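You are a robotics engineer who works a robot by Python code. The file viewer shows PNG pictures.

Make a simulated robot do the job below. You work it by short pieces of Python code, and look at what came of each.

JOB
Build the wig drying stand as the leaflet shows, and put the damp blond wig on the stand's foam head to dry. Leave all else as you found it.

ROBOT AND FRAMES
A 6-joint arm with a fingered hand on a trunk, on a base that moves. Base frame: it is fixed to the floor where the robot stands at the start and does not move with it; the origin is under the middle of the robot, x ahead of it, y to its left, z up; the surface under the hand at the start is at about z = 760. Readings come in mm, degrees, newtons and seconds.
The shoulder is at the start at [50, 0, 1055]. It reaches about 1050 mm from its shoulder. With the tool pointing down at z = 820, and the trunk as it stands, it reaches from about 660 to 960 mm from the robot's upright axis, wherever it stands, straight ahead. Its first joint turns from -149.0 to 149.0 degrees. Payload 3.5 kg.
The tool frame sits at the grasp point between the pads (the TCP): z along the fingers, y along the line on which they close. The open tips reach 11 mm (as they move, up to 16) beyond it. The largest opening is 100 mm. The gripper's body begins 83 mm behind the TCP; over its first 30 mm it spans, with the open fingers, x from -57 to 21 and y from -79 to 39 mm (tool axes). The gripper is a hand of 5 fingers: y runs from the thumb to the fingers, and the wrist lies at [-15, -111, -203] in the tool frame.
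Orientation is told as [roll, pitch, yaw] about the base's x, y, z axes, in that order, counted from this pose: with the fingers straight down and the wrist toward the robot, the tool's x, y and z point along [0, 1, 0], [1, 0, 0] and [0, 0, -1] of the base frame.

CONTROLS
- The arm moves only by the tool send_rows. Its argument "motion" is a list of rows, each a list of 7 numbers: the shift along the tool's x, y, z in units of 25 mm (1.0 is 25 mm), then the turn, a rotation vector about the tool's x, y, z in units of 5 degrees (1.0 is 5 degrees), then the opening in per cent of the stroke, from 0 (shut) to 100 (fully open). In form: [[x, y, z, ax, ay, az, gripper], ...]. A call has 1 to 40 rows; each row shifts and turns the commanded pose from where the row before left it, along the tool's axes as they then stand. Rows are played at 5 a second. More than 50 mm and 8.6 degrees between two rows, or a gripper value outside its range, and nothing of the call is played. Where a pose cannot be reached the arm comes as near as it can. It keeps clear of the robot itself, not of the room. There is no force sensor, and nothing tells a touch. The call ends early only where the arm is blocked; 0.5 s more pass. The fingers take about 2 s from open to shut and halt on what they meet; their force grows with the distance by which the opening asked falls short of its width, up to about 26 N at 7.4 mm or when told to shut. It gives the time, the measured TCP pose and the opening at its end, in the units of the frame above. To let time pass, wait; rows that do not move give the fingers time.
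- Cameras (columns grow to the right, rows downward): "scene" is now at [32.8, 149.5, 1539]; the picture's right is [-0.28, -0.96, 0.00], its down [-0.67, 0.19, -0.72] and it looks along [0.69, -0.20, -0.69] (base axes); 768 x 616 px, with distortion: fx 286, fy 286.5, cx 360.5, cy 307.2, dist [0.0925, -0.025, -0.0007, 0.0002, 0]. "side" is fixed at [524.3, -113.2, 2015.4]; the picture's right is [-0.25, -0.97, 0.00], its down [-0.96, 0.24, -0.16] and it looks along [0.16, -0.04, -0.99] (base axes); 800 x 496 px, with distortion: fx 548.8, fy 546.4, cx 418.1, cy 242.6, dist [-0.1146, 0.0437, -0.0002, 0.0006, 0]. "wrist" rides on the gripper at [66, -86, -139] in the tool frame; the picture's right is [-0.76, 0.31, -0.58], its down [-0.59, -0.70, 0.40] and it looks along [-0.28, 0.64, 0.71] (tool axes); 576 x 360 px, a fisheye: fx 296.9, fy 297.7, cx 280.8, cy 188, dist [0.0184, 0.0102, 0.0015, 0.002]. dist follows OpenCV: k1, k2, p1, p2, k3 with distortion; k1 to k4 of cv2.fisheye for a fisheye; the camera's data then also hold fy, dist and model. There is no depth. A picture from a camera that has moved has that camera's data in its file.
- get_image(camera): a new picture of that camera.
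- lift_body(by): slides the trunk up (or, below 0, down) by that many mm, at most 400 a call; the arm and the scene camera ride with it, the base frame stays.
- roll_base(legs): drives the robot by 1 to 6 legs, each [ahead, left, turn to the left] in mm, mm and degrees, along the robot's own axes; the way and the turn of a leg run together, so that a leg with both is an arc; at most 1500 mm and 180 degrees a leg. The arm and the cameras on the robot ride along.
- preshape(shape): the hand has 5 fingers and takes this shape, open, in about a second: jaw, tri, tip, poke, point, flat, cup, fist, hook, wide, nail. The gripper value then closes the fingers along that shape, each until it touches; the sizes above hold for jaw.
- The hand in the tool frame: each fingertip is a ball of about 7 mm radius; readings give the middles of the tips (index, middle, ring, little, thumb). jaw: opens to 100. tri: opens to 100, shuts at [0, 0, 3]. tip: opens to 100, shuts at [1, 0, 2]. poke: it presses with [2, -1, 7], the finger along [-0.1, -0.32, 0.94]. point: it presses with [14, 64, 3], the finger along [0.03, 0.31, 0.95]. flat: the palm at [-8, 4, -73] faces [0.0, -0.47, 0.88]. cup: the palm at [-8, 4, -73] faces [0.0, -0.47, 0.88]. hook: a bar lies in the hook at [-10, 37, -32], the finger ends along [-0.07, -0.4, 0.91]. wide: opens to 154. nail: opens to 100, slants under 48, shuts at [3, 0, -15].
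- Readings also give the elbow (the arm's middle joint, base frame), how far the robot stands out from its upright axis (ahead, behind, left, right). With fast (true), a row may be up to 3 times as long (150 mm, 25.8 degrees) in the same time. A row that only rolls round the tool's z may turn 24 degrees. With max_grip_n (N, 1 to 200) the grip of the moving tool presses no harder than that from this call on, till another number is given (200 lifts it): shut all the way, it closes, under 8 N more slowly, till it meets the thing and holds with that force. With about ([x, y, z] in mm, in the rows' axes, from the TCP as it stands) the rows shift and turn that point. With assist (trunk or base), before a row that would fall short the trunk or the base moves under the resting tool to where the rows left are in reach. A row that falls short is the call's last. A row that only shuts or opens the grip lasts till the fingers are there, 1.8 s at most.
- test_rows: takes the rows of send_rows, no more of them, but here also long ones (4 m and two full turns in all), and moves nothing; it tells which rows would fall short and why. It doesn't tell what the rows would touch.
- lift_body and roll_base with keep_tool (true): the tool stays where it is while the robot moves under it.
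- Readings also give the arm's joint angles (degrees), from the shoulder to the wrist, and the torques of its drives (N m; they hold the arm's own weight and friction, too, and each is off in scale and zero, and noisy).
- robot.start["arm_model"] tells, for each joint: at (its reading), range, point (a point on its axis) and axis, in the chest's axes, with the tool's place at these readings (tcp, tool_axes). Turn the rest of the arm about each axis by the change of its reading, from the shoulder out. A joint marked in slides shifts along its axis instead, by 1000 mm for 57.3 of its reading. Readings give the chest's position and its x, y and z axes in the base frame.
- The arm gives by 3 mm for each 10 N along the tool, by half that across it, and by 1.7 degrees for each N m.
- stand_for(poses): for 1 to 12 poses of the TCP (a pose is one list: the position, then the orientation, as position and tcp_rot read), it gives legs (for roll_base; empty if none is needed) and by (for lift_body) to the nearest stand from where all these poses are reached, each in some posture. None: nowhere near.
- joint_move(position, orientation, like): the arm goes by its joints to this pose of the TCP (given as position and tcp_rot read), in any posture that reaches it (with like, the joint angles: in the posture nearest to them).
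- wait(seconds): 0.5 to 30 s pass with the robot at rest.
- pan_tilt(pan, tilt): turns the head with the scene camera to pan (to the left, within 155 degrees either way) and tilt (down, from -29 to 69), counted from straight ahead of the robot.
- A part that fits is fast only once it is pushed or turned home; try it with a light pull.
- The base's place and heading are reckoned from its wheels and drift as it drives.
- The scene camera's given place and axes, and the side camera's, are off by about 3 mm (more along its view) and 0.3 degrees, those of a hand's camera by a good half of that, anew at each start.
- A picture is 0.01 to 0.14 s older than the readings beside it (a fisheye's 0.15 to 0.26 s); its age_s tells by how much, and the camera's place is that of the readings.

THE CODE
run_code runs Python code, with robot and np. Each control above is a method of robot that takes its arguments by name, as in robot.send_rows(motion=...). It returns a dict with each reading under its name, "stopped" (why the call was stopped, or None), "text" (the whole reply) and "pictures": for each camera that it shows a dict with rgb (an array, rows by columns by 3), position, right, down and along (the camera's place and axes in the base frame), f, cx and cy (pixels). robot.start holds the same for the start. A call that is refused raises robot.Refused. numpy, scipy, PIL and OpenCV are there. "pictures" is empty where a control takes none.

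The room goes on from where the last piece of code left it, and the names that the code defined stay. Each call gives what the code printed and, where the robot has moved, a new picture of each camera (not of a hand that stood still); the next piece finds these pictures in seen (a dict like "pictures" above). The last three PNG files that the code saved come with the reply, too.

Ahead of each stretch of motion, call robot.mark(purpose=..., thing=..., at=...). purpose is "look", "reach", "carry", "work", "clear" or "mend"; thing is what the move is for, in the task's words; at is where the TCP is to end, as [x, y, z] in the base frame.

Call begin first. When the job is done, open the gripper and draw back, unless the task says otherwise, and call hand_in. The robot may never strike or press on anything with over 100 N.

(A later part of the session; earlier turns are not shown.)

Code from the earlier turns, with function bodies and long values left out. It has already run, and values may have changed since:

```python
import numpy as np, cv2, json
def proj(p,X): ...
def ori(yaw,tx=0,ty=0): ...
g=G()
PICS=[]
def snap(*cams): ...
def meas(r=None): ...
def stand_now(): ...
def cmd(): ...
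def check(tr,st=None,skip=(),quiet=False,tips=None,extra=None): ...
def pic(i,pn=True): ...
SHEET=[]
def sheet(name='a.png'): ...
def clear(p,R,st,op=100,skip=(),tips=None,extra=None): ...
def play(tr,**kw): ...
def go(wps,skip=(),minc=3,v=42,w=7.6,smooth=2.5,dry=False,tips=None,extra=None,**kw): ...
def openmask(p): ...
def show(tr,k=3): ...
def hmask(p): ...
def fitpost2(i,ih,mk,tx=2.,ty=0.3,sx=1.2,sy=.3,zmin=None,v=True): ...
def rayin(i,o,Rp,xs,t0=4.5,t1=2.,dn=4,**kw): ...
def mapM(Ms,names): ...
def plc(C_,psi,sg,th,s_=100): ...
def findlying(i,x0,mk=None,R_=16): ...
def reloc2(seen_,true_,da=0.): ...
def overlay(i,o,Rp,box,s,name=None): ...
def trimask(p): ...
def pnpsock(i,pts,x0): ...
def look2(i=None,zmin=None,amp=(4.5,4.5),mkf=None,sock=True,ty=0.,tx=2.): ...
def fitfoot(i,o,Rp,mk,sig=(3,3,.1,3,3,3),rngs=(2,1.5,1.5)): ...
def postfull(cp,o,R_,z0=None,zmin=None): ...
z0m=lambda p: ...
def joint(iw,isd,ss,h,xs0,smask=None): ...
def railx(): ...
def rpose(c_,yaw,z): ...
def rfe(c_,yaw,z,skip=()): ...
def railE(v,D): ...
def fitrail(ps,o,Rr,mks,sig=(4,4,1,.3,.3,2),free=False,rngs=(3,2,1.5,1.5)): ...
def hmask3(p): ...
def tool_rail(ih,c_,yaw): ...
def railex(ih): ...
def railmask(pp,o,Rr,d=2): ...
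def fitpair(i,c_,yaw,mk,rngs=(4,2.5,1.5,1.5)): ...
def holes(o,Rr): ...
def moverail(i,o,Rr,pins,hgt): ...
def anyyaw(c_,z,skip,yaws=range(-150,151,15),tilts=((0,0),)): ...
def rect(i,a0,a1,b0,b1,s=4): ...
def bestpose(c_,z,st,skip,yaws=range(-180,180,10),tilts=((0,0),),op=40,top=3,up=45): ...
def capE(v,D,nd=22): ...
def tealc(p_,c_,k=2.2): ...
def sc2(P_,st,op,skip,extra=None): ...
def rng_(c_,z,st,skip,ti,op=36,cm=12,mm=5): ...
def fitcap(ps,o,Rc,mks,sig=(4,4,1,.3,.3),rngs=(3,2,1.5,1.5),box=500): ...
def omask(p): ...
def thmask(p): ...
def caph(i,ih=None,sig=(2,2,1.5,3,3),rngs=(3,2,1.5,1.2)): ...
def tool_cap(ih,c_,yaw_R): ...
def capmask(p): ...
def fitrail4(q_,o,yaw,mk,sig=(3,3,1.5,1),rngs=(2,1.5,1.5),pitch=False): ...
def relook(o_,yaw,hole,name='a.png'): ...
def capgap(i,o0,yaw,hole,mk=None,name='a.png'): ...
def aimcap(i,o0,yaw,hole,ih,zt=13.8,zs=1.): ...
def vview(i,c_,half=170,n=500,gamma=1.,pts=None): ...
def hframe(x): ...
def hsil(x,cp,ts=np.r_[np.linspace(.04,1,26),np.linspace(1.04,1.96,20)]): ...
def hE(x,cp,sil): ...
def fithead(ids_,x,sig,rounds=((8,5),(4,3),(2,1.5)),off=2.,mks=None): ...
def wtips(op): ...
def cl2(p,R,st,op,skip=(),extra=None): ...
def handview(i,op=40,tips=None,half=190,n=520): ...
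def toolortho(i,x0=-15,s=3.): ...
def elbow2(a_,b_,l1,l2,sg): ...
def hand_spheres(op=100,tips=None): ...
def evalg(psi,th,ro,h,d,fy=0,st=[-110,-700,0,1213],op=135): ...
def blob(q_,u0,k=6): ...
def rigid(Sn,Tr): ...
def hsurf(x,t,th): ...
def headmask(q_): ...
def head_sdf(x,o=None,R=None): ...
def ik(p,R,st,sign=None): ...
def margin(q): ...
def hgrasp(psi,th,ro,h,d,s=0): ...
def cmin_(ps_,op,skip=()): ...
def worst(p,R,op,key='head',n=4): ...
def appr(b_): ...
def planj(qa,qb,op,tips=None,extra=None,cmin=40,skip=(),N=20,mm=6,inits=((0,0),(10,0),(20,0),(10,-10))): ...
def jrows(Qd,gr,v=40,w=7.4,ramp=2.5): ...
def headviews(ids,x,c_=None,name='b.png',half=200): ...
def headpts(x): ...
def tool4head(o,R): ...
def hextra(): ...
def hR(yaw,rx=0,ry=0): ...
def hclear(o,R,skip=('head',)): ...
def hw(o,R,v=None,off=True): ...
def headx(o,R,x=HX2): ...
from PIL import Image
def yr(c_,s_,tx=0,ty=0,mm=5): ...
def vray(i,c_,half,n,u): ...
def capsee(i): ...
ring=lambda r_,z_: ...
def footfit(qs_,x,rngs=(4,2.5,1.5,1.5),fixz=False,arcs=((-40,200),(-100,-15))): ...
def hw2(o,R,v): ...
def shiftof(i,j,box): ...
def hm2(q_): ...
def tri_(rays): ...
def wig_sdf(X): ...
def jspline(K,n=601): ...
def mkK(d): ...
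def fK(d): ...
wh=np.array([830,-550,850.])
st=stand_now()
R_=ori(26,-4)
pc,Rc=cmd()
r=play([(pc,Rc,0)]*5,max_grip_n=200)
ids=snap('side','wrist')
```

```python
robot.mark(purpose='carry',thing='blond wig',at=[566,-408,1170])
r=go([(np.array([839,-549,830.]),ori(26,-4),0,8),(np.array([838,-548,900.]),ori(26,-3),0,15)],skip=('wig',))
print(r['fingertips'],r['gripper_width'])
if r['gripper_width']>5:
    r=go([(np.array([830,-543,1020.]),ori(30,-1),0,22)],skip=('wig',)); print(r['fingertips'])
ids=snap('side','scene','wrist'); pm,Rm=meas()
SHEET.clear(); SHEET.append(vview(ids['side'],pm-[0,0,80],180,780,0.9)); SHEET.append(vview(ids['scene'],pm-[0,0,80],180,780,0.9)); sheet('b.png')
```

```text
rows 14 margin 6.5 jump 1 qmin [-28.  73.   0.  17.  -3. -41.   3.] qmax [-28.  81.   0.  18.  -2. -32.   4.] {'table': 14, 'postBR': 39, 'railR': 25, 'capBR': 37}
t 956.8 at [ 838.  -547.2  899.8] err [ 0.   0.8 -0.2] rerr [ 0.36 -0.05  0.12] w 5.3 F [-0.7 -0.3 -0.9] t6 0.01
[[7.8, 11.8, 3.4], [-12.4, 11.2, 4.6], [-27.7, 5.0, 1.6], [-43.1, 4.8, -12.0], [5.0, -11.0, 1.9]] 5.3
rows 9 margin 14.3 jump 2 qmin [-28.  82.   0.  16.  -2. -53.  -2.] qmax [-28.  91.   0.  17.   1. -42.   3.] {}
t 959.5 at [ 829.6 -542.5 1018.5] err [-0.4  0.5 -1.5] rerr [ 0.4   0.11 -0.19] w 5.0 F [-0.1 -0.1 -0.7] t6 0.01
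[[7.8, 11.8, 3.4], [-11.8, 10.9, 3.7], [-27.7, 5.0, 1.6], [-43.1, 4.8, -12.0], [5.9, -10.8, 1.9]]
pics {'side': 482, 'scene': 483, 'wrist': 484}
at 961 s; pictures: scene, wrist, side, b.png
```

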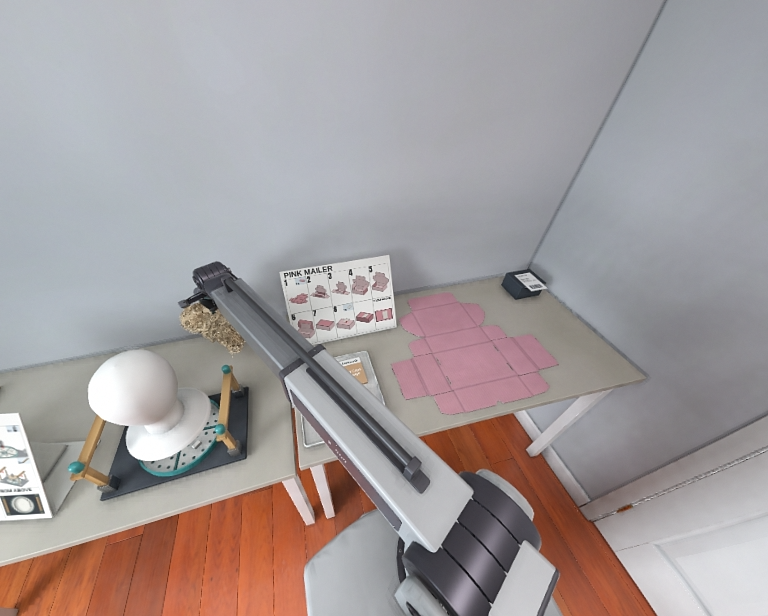

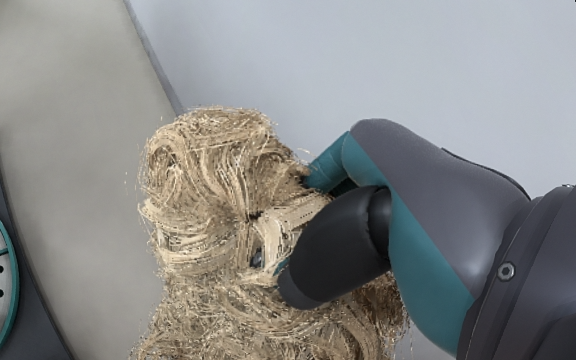

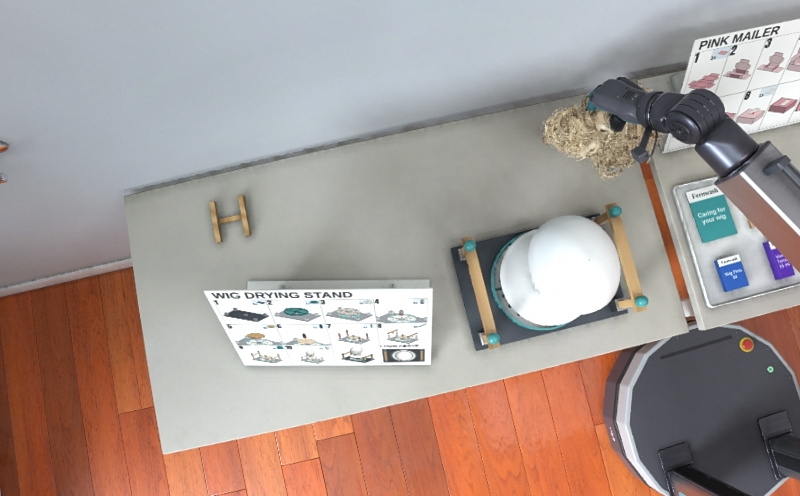

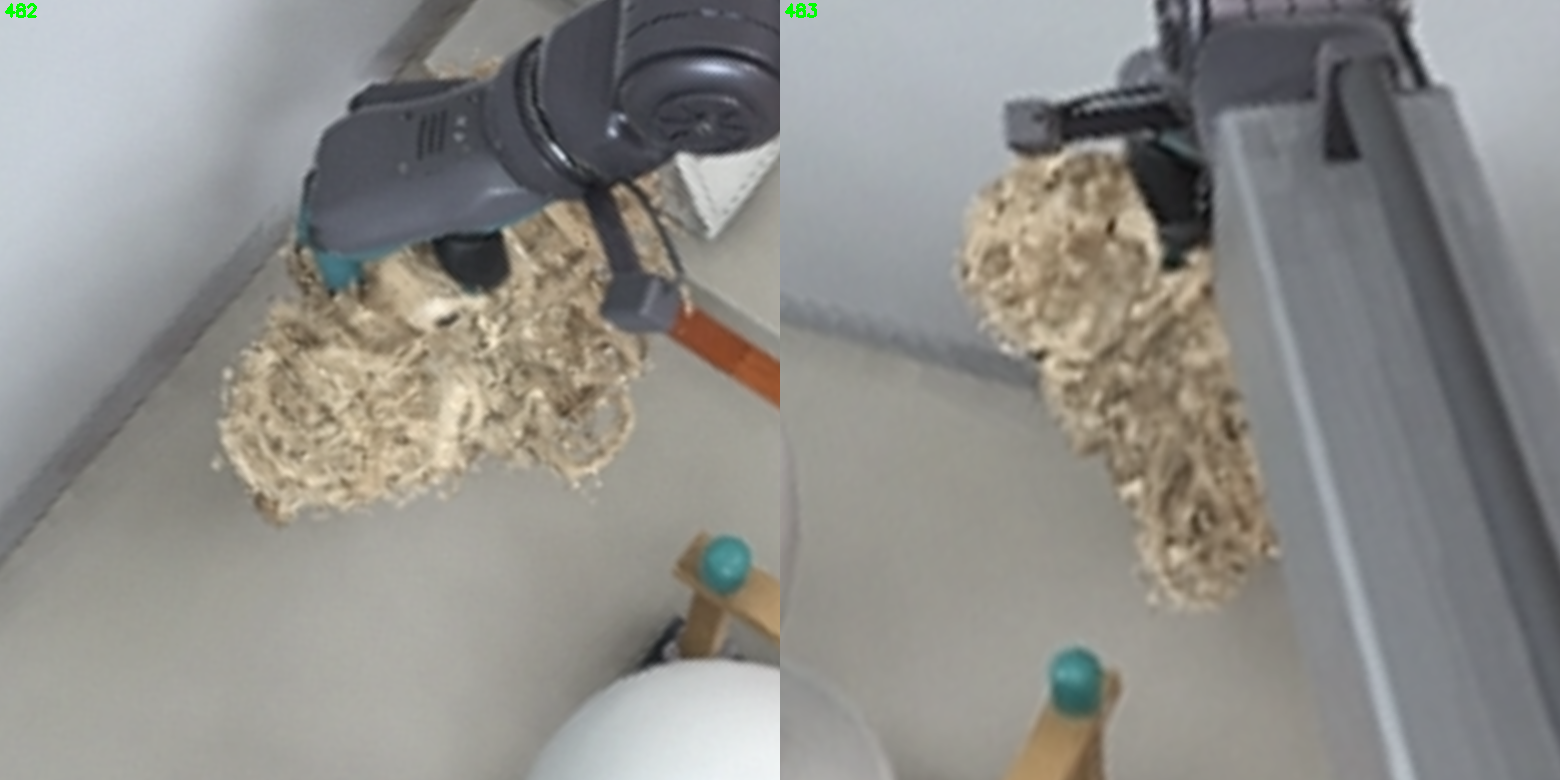

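```python
ids=snap('side','scene','wrist'); pm,Rm=meas()
SHEET.clear()
pts=np.array([pm+[0,0,-z] for z in range(0,241,20)]+[pm+Rm[:,0]*s for s in (25,50,75,100)])
SHEET.append(vview(ids['side'],pm-[0,0,60],140,780,0.9,pts)); SHEET.append(vview(ids['scene'],pm-[0,0,80],140,780,0.9,pts))
SHEET.append(cv2.resize(PICS[ids['wrist']]['rgb'][60:360,110:410],(780,780),interpolation=cv2.INTER_CUBIC)); SHEET.append(cv2.resize(PICS[69]['rgb'][60:360,40:340],(780,780),interpolation=cv2.INTER_CUBIC))
Image.fromarray(np.vstack([np.hstack(SHEET[:2]),np.hstack(SHEET[2:])])).save('b.png')
```

```text
pics {'side': 485, 'scene': 486, 'wrist': 487}
at 961 s; pictures: b.png
```

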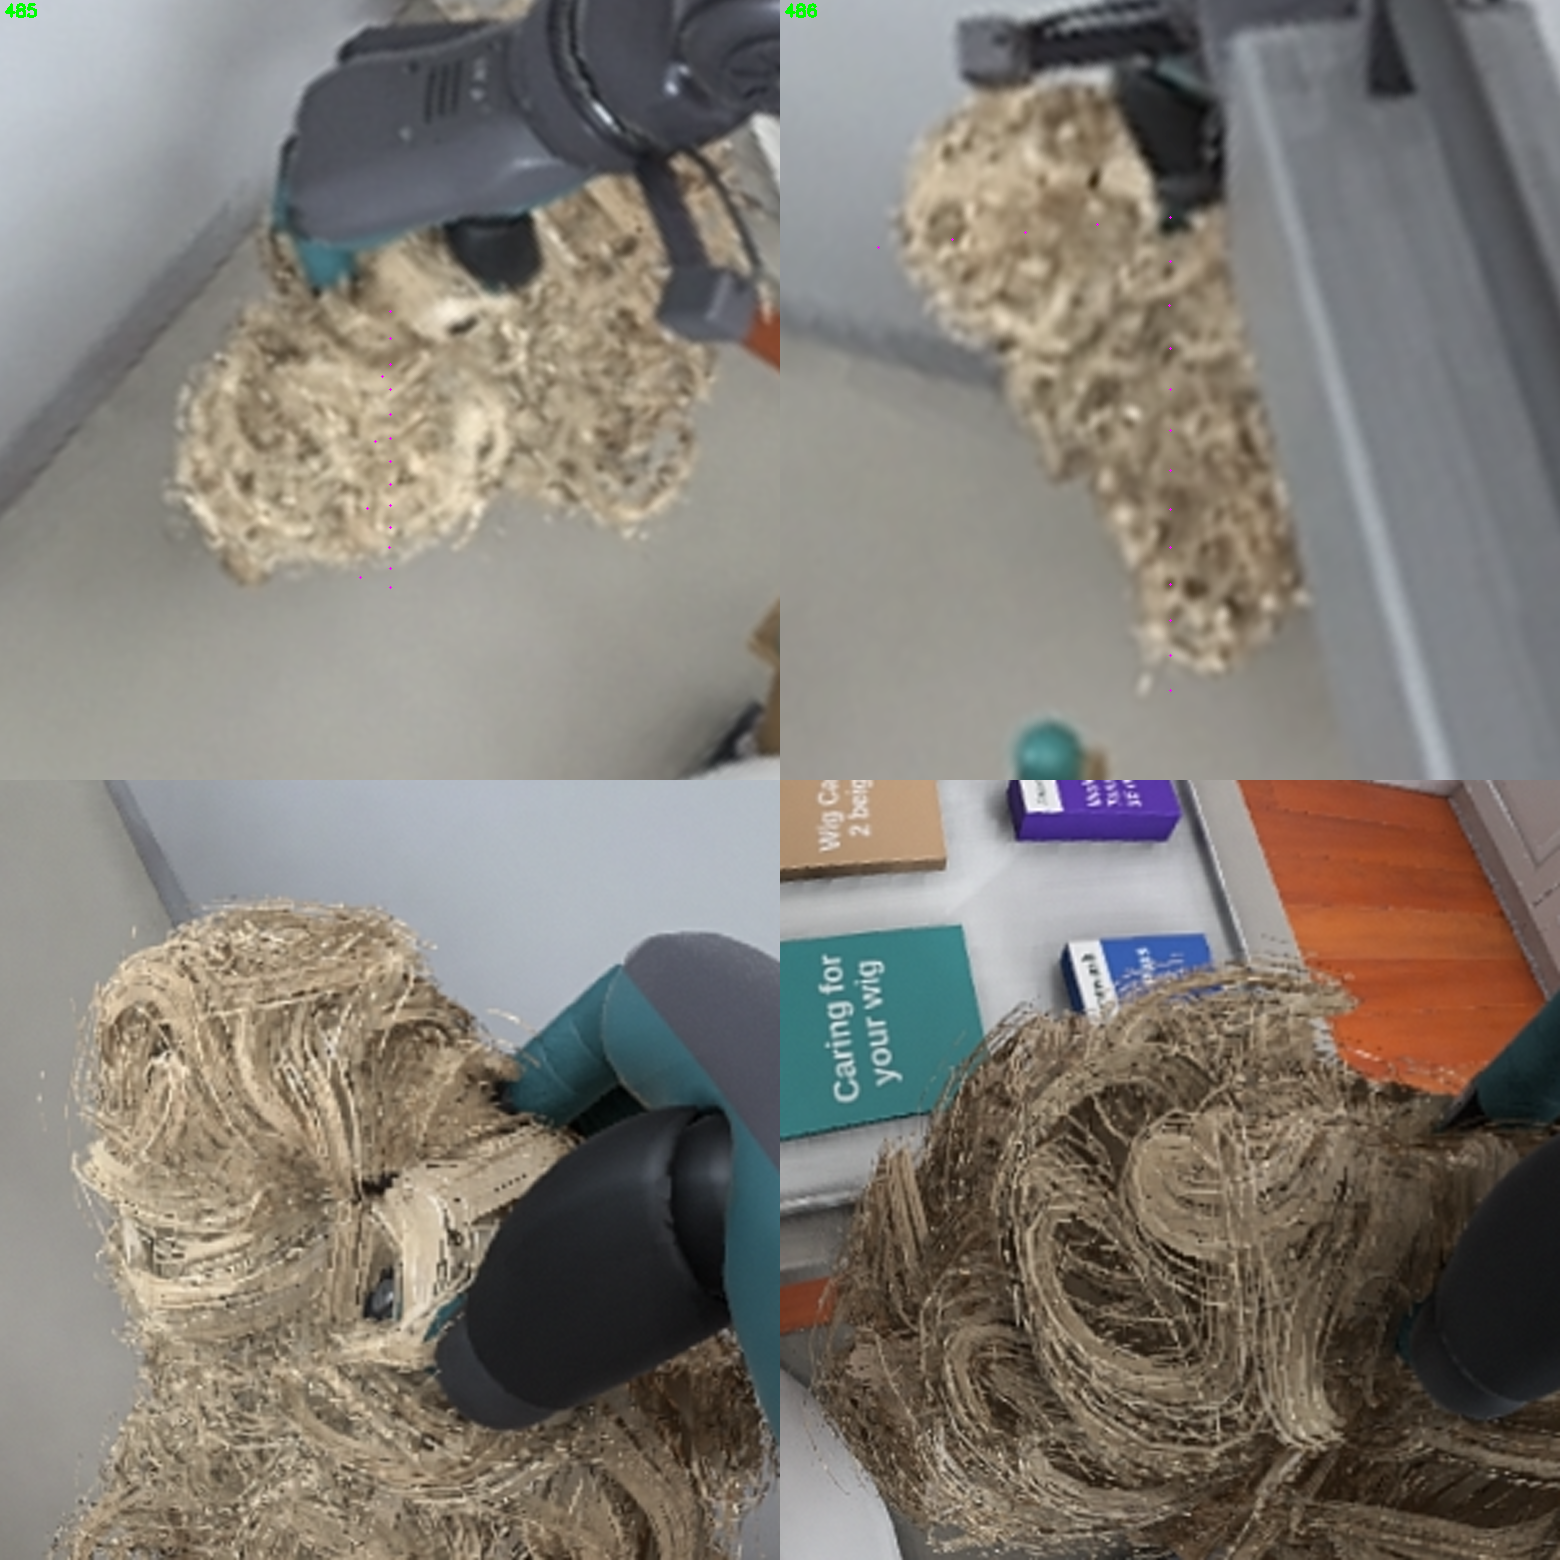

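```python
robot.mark(purpose='mend',thing='blond wig',at=[835,-546,838])
r=go([(np.array([835,-546,900.]),ori(28,-3),0,24),(np.array([835,-546,838.]),ori(28,-4),0,16)],skip=('wig',))
pc,Rc=cmd(); r=play([(pc,Rc,34/1.54)]*3); print(r['fingertips'])
ids=snap('side','scene','wrist'); pm,Rm=meas()
SHEET.clear()
SHEET.append(vview(ids['side'],pm-[0,0,20],160,780,0.9)); SHEET.append(cv2.resize(PICS[ids['wrist']]['rgb'][40:360,90:410],(780,780),interpolation=cv2.INTER_CUBIC)); sheet('b.png')
```

```text
rows 13 margin 11.5 jump 2 qmin [-28.  77.   0.  16.  -0. -52.  -2.] qmax [-28.  90.   0.  17.   1. -36.   0.] {'table': 66, 'postBR': 52, 'railR': 46, 'capBR': 41}
t 964.8 at [ 832.1 -546.7  839. ] err [-2.9 -0.7  1. ] rerr [ 0.09  0.05 -0.09] w 5.0 F [ 0.3  0.2 -1. ] t6 -0.0
t 966.8 at [ 832.8 -546.5  838.4] err [-2.2 -0.5  0.4] rerr [-0.05  0.09 -0.2 ] w 30.0 F [-0.  -0.2 -0.1] t6 0.01
[[6.4, 18.9, 3.5], [-11.2, 20.3, 1.9], [-27.3, 20.0, 1.4], [-43.3, 21.2, -10.8], [1.2, -10.7, -1.6]]
pics {'side': 488, 'scene': 489, 'wrist': 490}
at 967 s; pictures: scene, wrist, side, b.png
```

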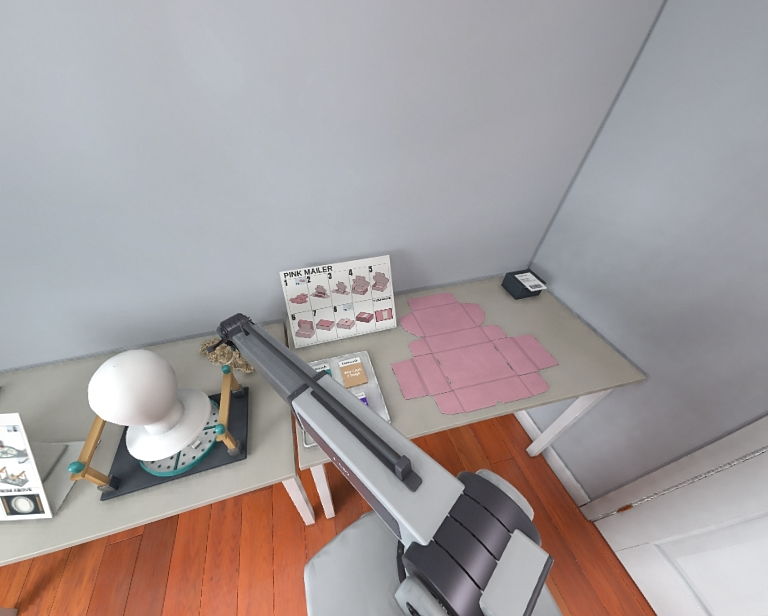

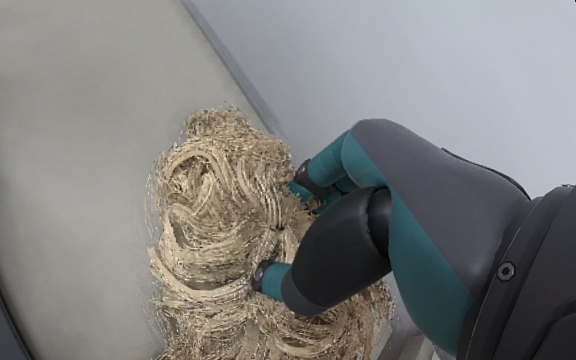

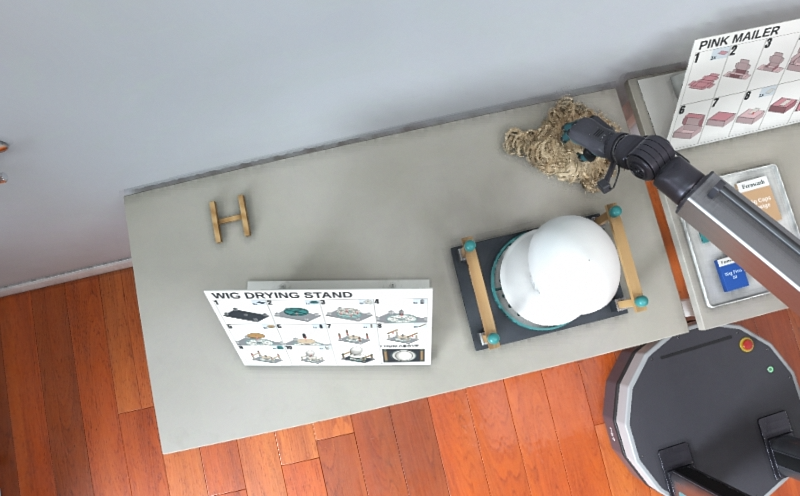

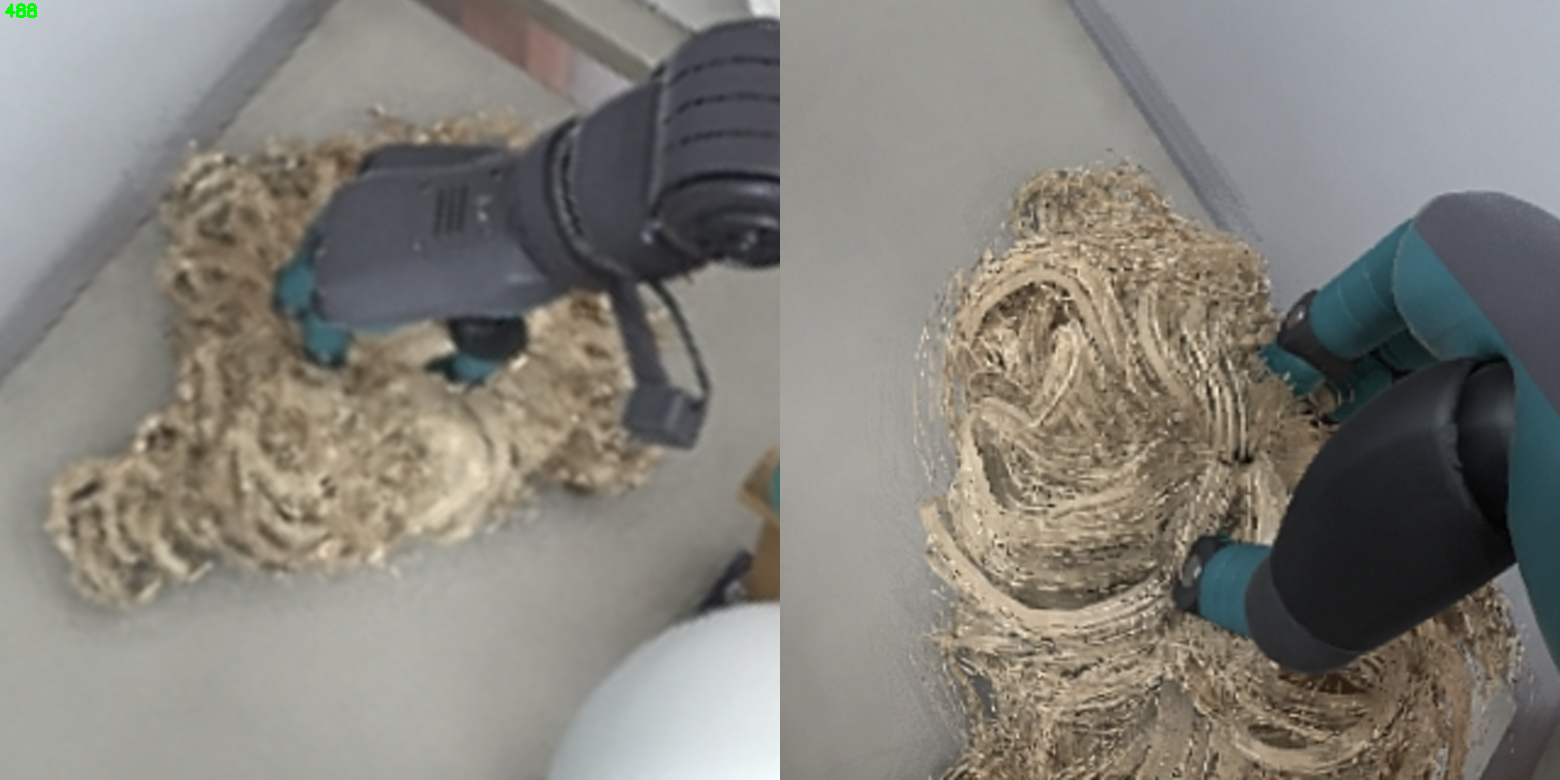

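```python
robot.mark(purpose='mend',thing='blond wig',at=[839,-552,803])
pc,Rc=cmd(); R_=ori(27,-4)
tr=[(pc+[0.5*k,-0.8*k,2.5*k],Rc,124/1.54) for k in range(1,8)]
pS=tr[-1][0]; pE=np.array([840,-552,803.])
tr+=[(pS+(pE-pS)*s,R_,124/1.54) for s in (.05,.2,.42,.64,.84,.96,1,1)]
m_,cl_,j_=check(tr,skip=('wig',),tips=wtips(124)); assert min(cl_.values())>15
r=play(tr); print(r['fingertips'])
ids=snap('side','wrist'); pm,Rm=meas()
SHEET.clear(); SHEET.append(vview(ids['wrist'],pm+[0,0,20],120,780,0.9,np.array([pm+Rm[:,0]*16+[0,0,z] for z in (0,10,20,30,40,50)]))); SHEET.append(vview(ids['side'],[850,-560,800],160,780,0.9)); sheet('b.png')
```

```text
rows 15 margin 8.1 jump 2 qmin [-28.  74.   0.  17.  -1. -37.  -1.] qmax [-27.  78.   0.  18.   0. -33.   1.] {'table': 35, 'postBR': 43, 'railR': 28, 'capBR': 37}
t 970.5 at [ 839.2 -552.2  802.6] err [-0.8 -0.2 -0.4] rerr [ 0.09  0.05 -0.09] w 124.3 F [-0.2  0.1  0.4] t6 -0.01
[[5.8, 67.9, -7.4], [-11.2, 68.9, -4.2], [-27.1, 68.8, -7.0], [-43.0, 63.4, -29.0], [0.5, -69.6, -3.0]]
pics {'side': 491, 'wrist': 492}
at 971 s; pictures: scene, wrist, side, b.png
```

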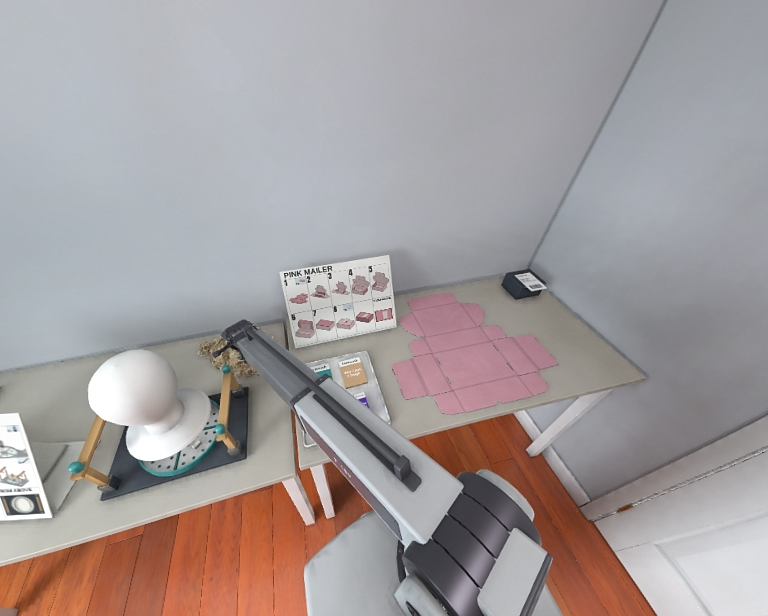

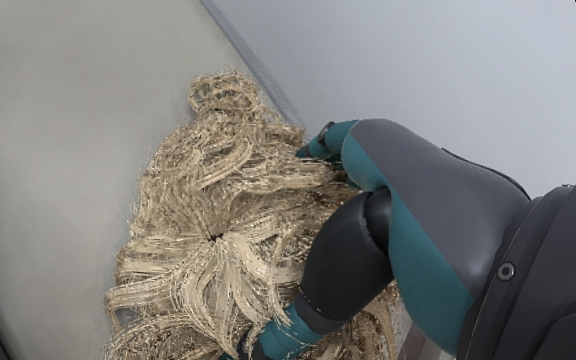

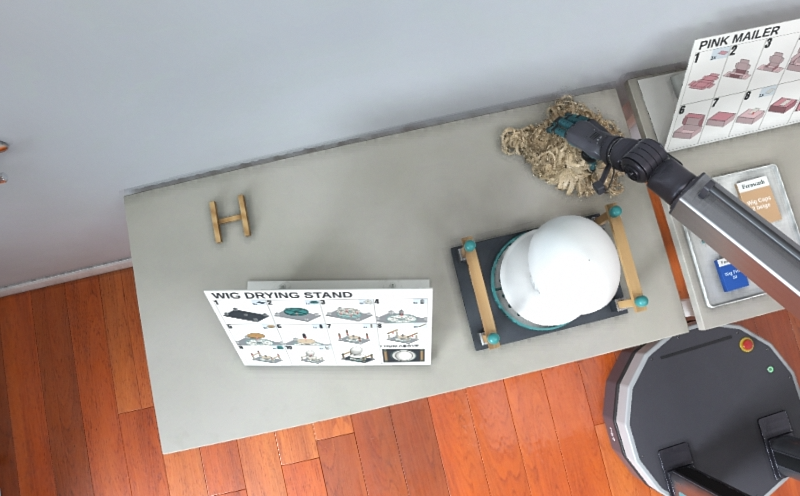

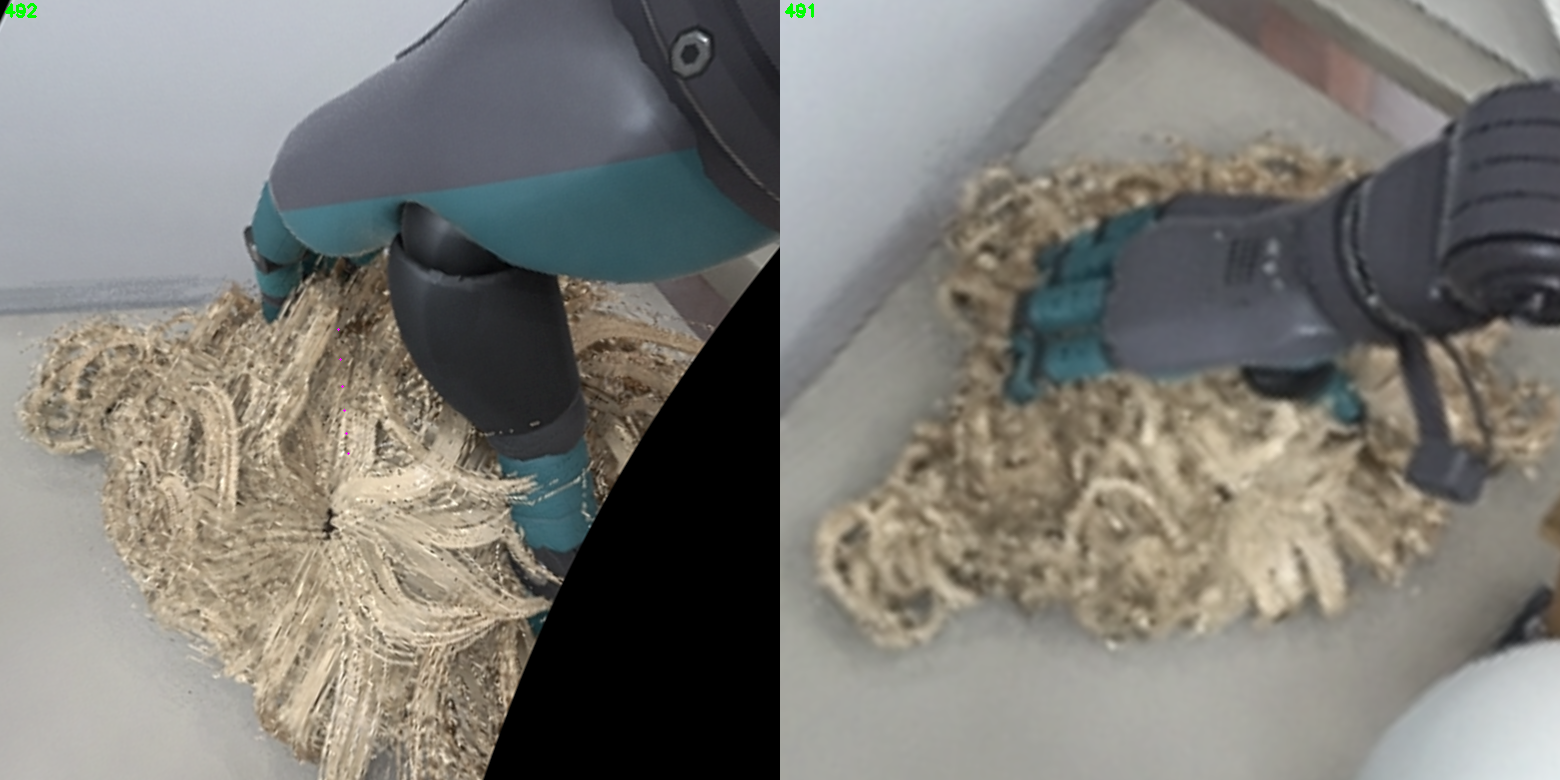

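```python
X,e=tri_([vray(492,pm+[0,0,20],120,780,(330,527)),vray(491,[850,-560,800],160,780,(445,495))]); print(X,e,Rm.T@(X-pm))
ids=snap('scene')
SHEET.clear(); SHEET.append(vview(491,[850,-560,790],200,780,0.9,np.array([X,[X[0],X[1],761],pm]))); SHEET.append(vview(ids['scene'],[850,-560,790],200,780,0.9,np.array([X,[X[0],X[1],761],pm]))); sheet('b.png')
```

```text
[ 801.72 -531.75  809.33] [0.4, 0.4] [ 35.18 -23.65  -8.33]
pics {'scene': 493}
at 971 s; pictures: b.png
```

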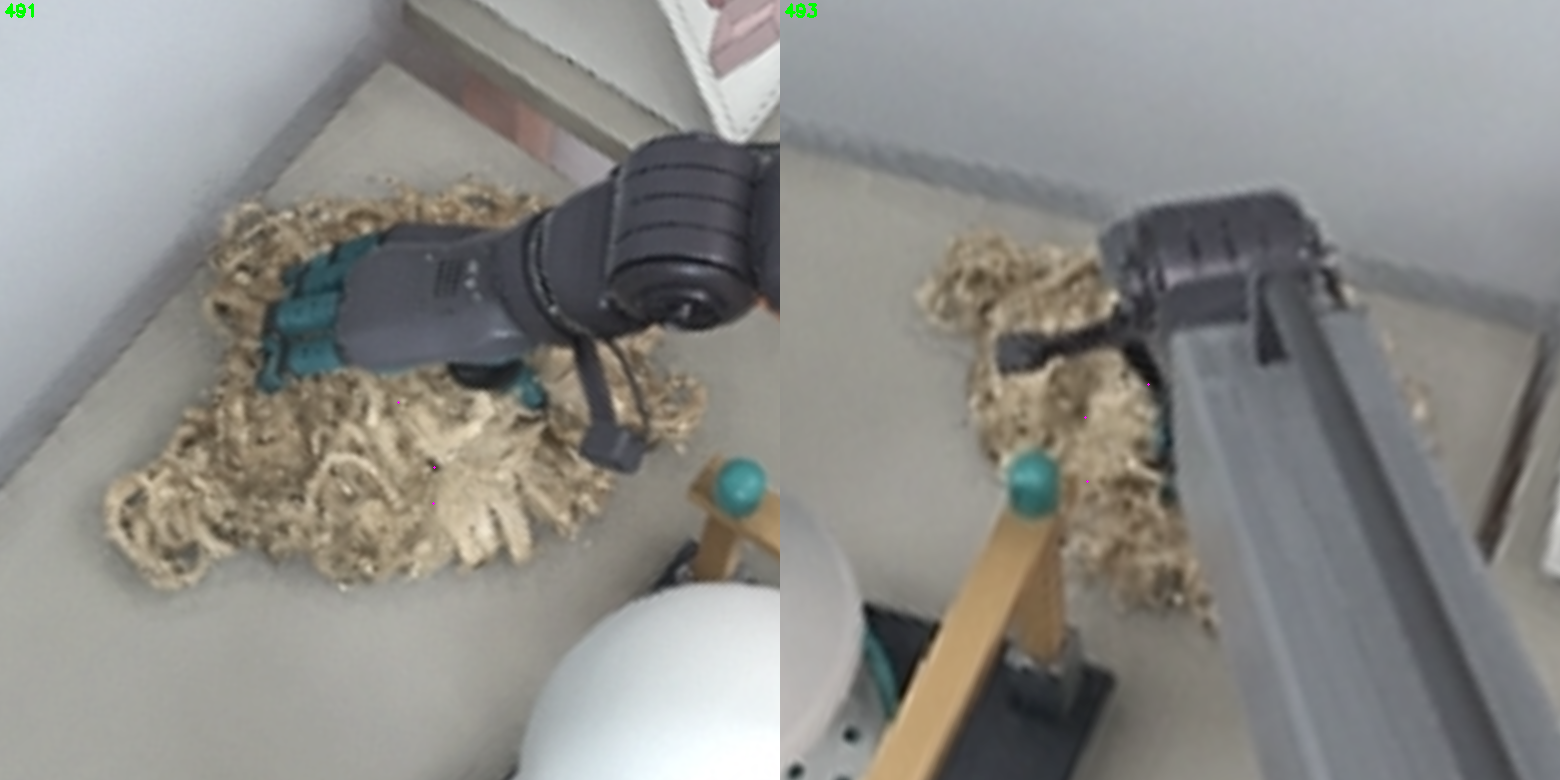

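```python
def topv(i,c_,half=130,n=600,gamma=0.9,sph=None):
    q_=pic(i); t=np.linspace(half,-half,n); Xg,Yg=np.meshgrid(t,t,indexing='ij'); Z=np.full_like(Xg,c_[2])
    if sph: r2=Xg**2+Yg**2; Z=np.maximum(775,c_[2]-r2/(2*sph))
    P=np.stack([c_[0]+Xg,c_[1]+Yg,Z],-1); u=proj(q_,P.reshape(-1,3)).reshape(n,n,2).astype(np.float32); im=cv2.remap(q_['rgb'],u[...,0],u[...,1],cv2.INTER_CUBIC)
    im=np.ascontiguousarray((255*(im/255.)**gamma).astype(np.uint8)); cv2.putText(im,str(i),(4,16),0,0.55,(0,255,0),2); cv2.circle(im,(n//2,n//2),3,(255,0,255),1); return im
w0,e=tri_([vray(10,[620,-590,830],110,600,(285,235)),vray(4,[620,-590,810],220,600,(305,265))]); print(w0,e)
L_=[topv(4,w0,220,sph=75),topv(7,w0,130,sph=75),topv(10,w0,130,sph=75),topv(364,np.array([844,-546,862]),130,sph=75),topv(470,np.array([843,-548,851]),130,sph=75),topv(477,np.array([828.6,-536,837]),130,sph=75)]
Image.fromarray(np.vstack([np.hstack(L_[:3]),np.hstack(L_[3:])])).save('b.png')
```

```text
[ 618.57 -600.41  854.16] [1.3, 1.3]
at 971 s; pictures: b.png
```

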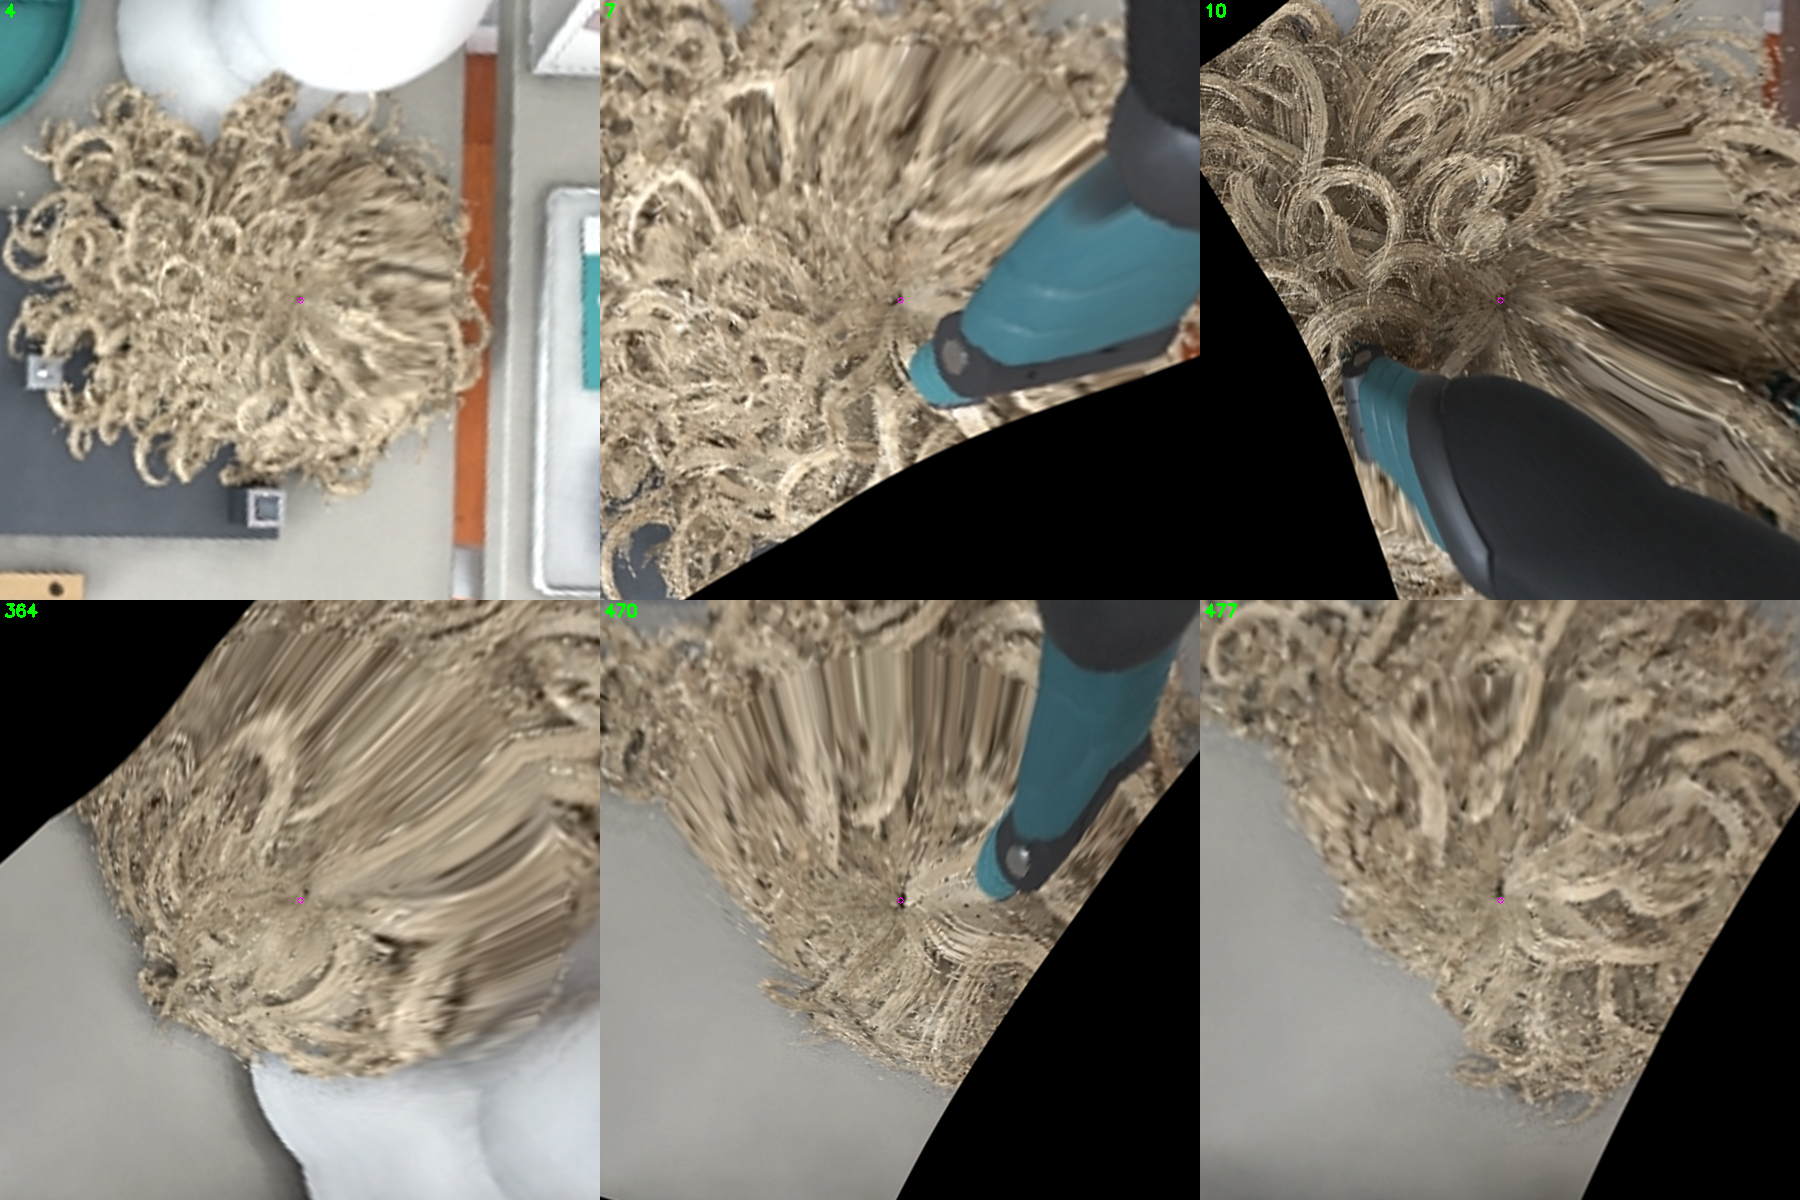

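```python
robot.mark(purpose='mend',thing='blond wig',at=[840,-552,793])
pc,Rc=cmd()
tr=[(pc+[0,0,-dz],Rc,gr) for dz,gr in ((5,124/1.54),(10,124/1.54),(12,0),(12,0),(11,0),(10,0),(10,0),(10,0),(10,0),(10,0),(10,0),(10,0),(10,0),(10,0))]
r=play(tr,max_grip_n=200); print(r['fingertips'])
ids=snap('side','wrist'); pm,Rm=meas()
SHEET.clear(); SHEET.append(vview(ids['wrist'],pm+[0,0,20],120,780,0.9)); SHEET.append(vview(ids['side'],[850,-560,800],160,780,0.9)); sheet('b.png')
```

```text
t 973.8 at [ 838.9 -550.9  794.7] err [-1.1  1.1  1.7] rerr [ 0.09  0.05 -0.09] w 72.8 F [-0.2  0.2  0.2] t6 -0.01
[[5.7, 51.5, 0.6], [-10.6, 32.4, 3.8], [-26.5, 32.5, 1.8], [-42.5, 37.1, -14.4], [-0.2, -42.0, 2.6]]
pics {'side': 494, 'wrist': 495}
at 975 s; pictures: scene, wrist, side, b.png
```

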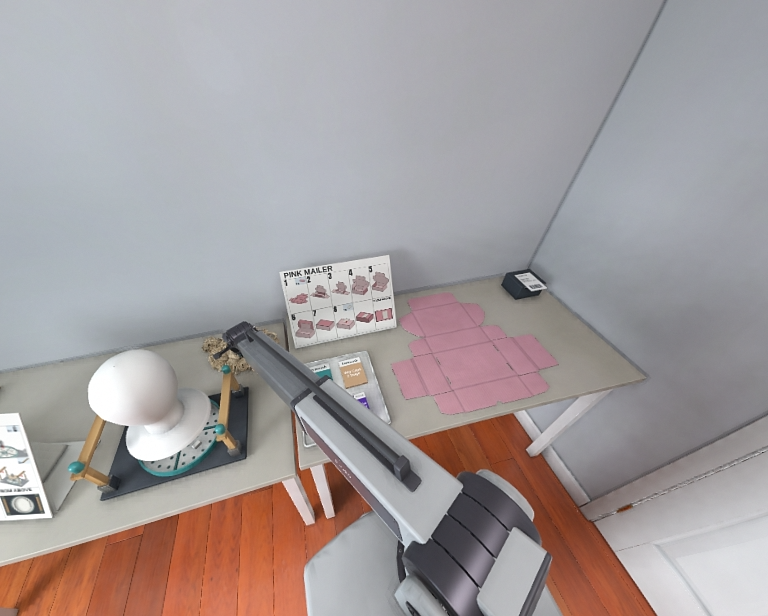

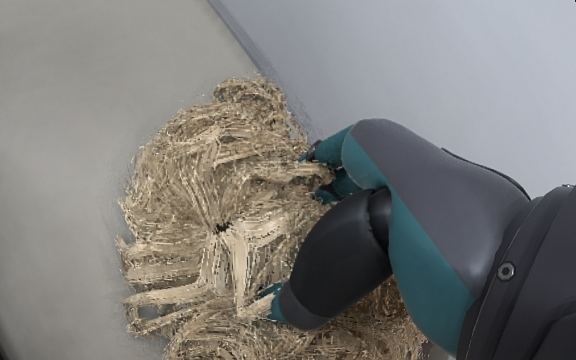

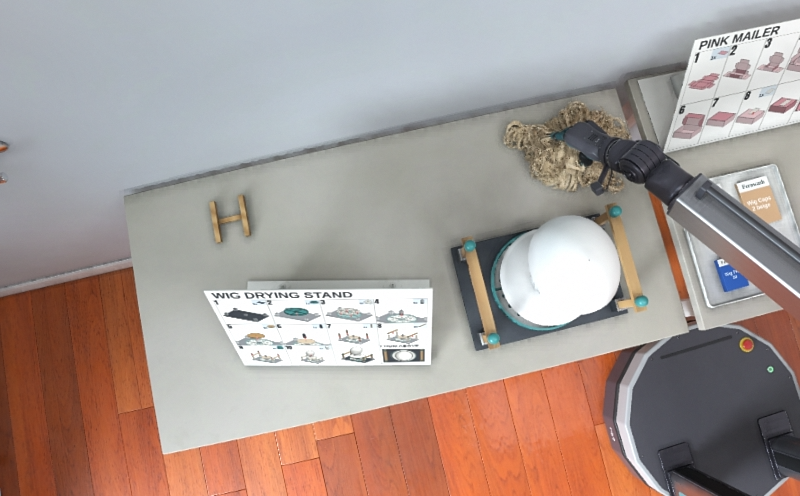

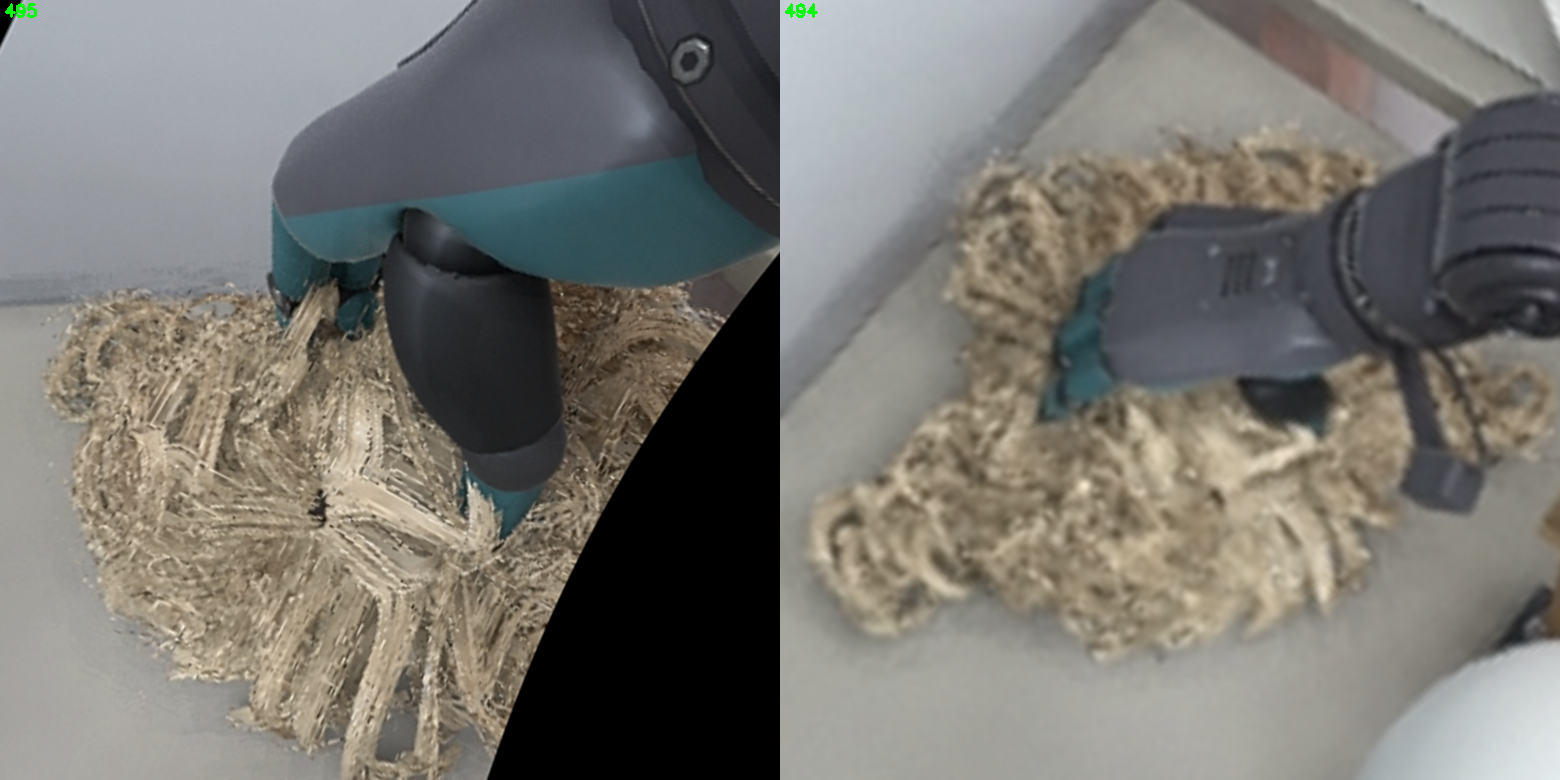

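```python
r=robot.wait(seconds=3); g.last=r; print(r['time_s'],r['gripper_width'],r['fingertips'])
ids=snap('side','wrist'); pm,Rm=meas()
SHEET.clear(); SHEET.append(vview(ids['wrist'],pm+[0,0,20],120,780,0.9)); SHEET.append(vview(ids['side'],[850,-560,800],160,780,0.9)); sheet('b.png')
```

```text
979.7 5.8 [[5.5, 26.4, 3.6], [-13.6, 13.2, 9.1], [-28.6, 7.6, 0.7], [-42.9, 6.9, -11.1], [5.6, -2.4, -1.1]]
pics {'side': 496, 'wrist': 497}
at 980 s; pictures: scene, wrist, side, b.png
```

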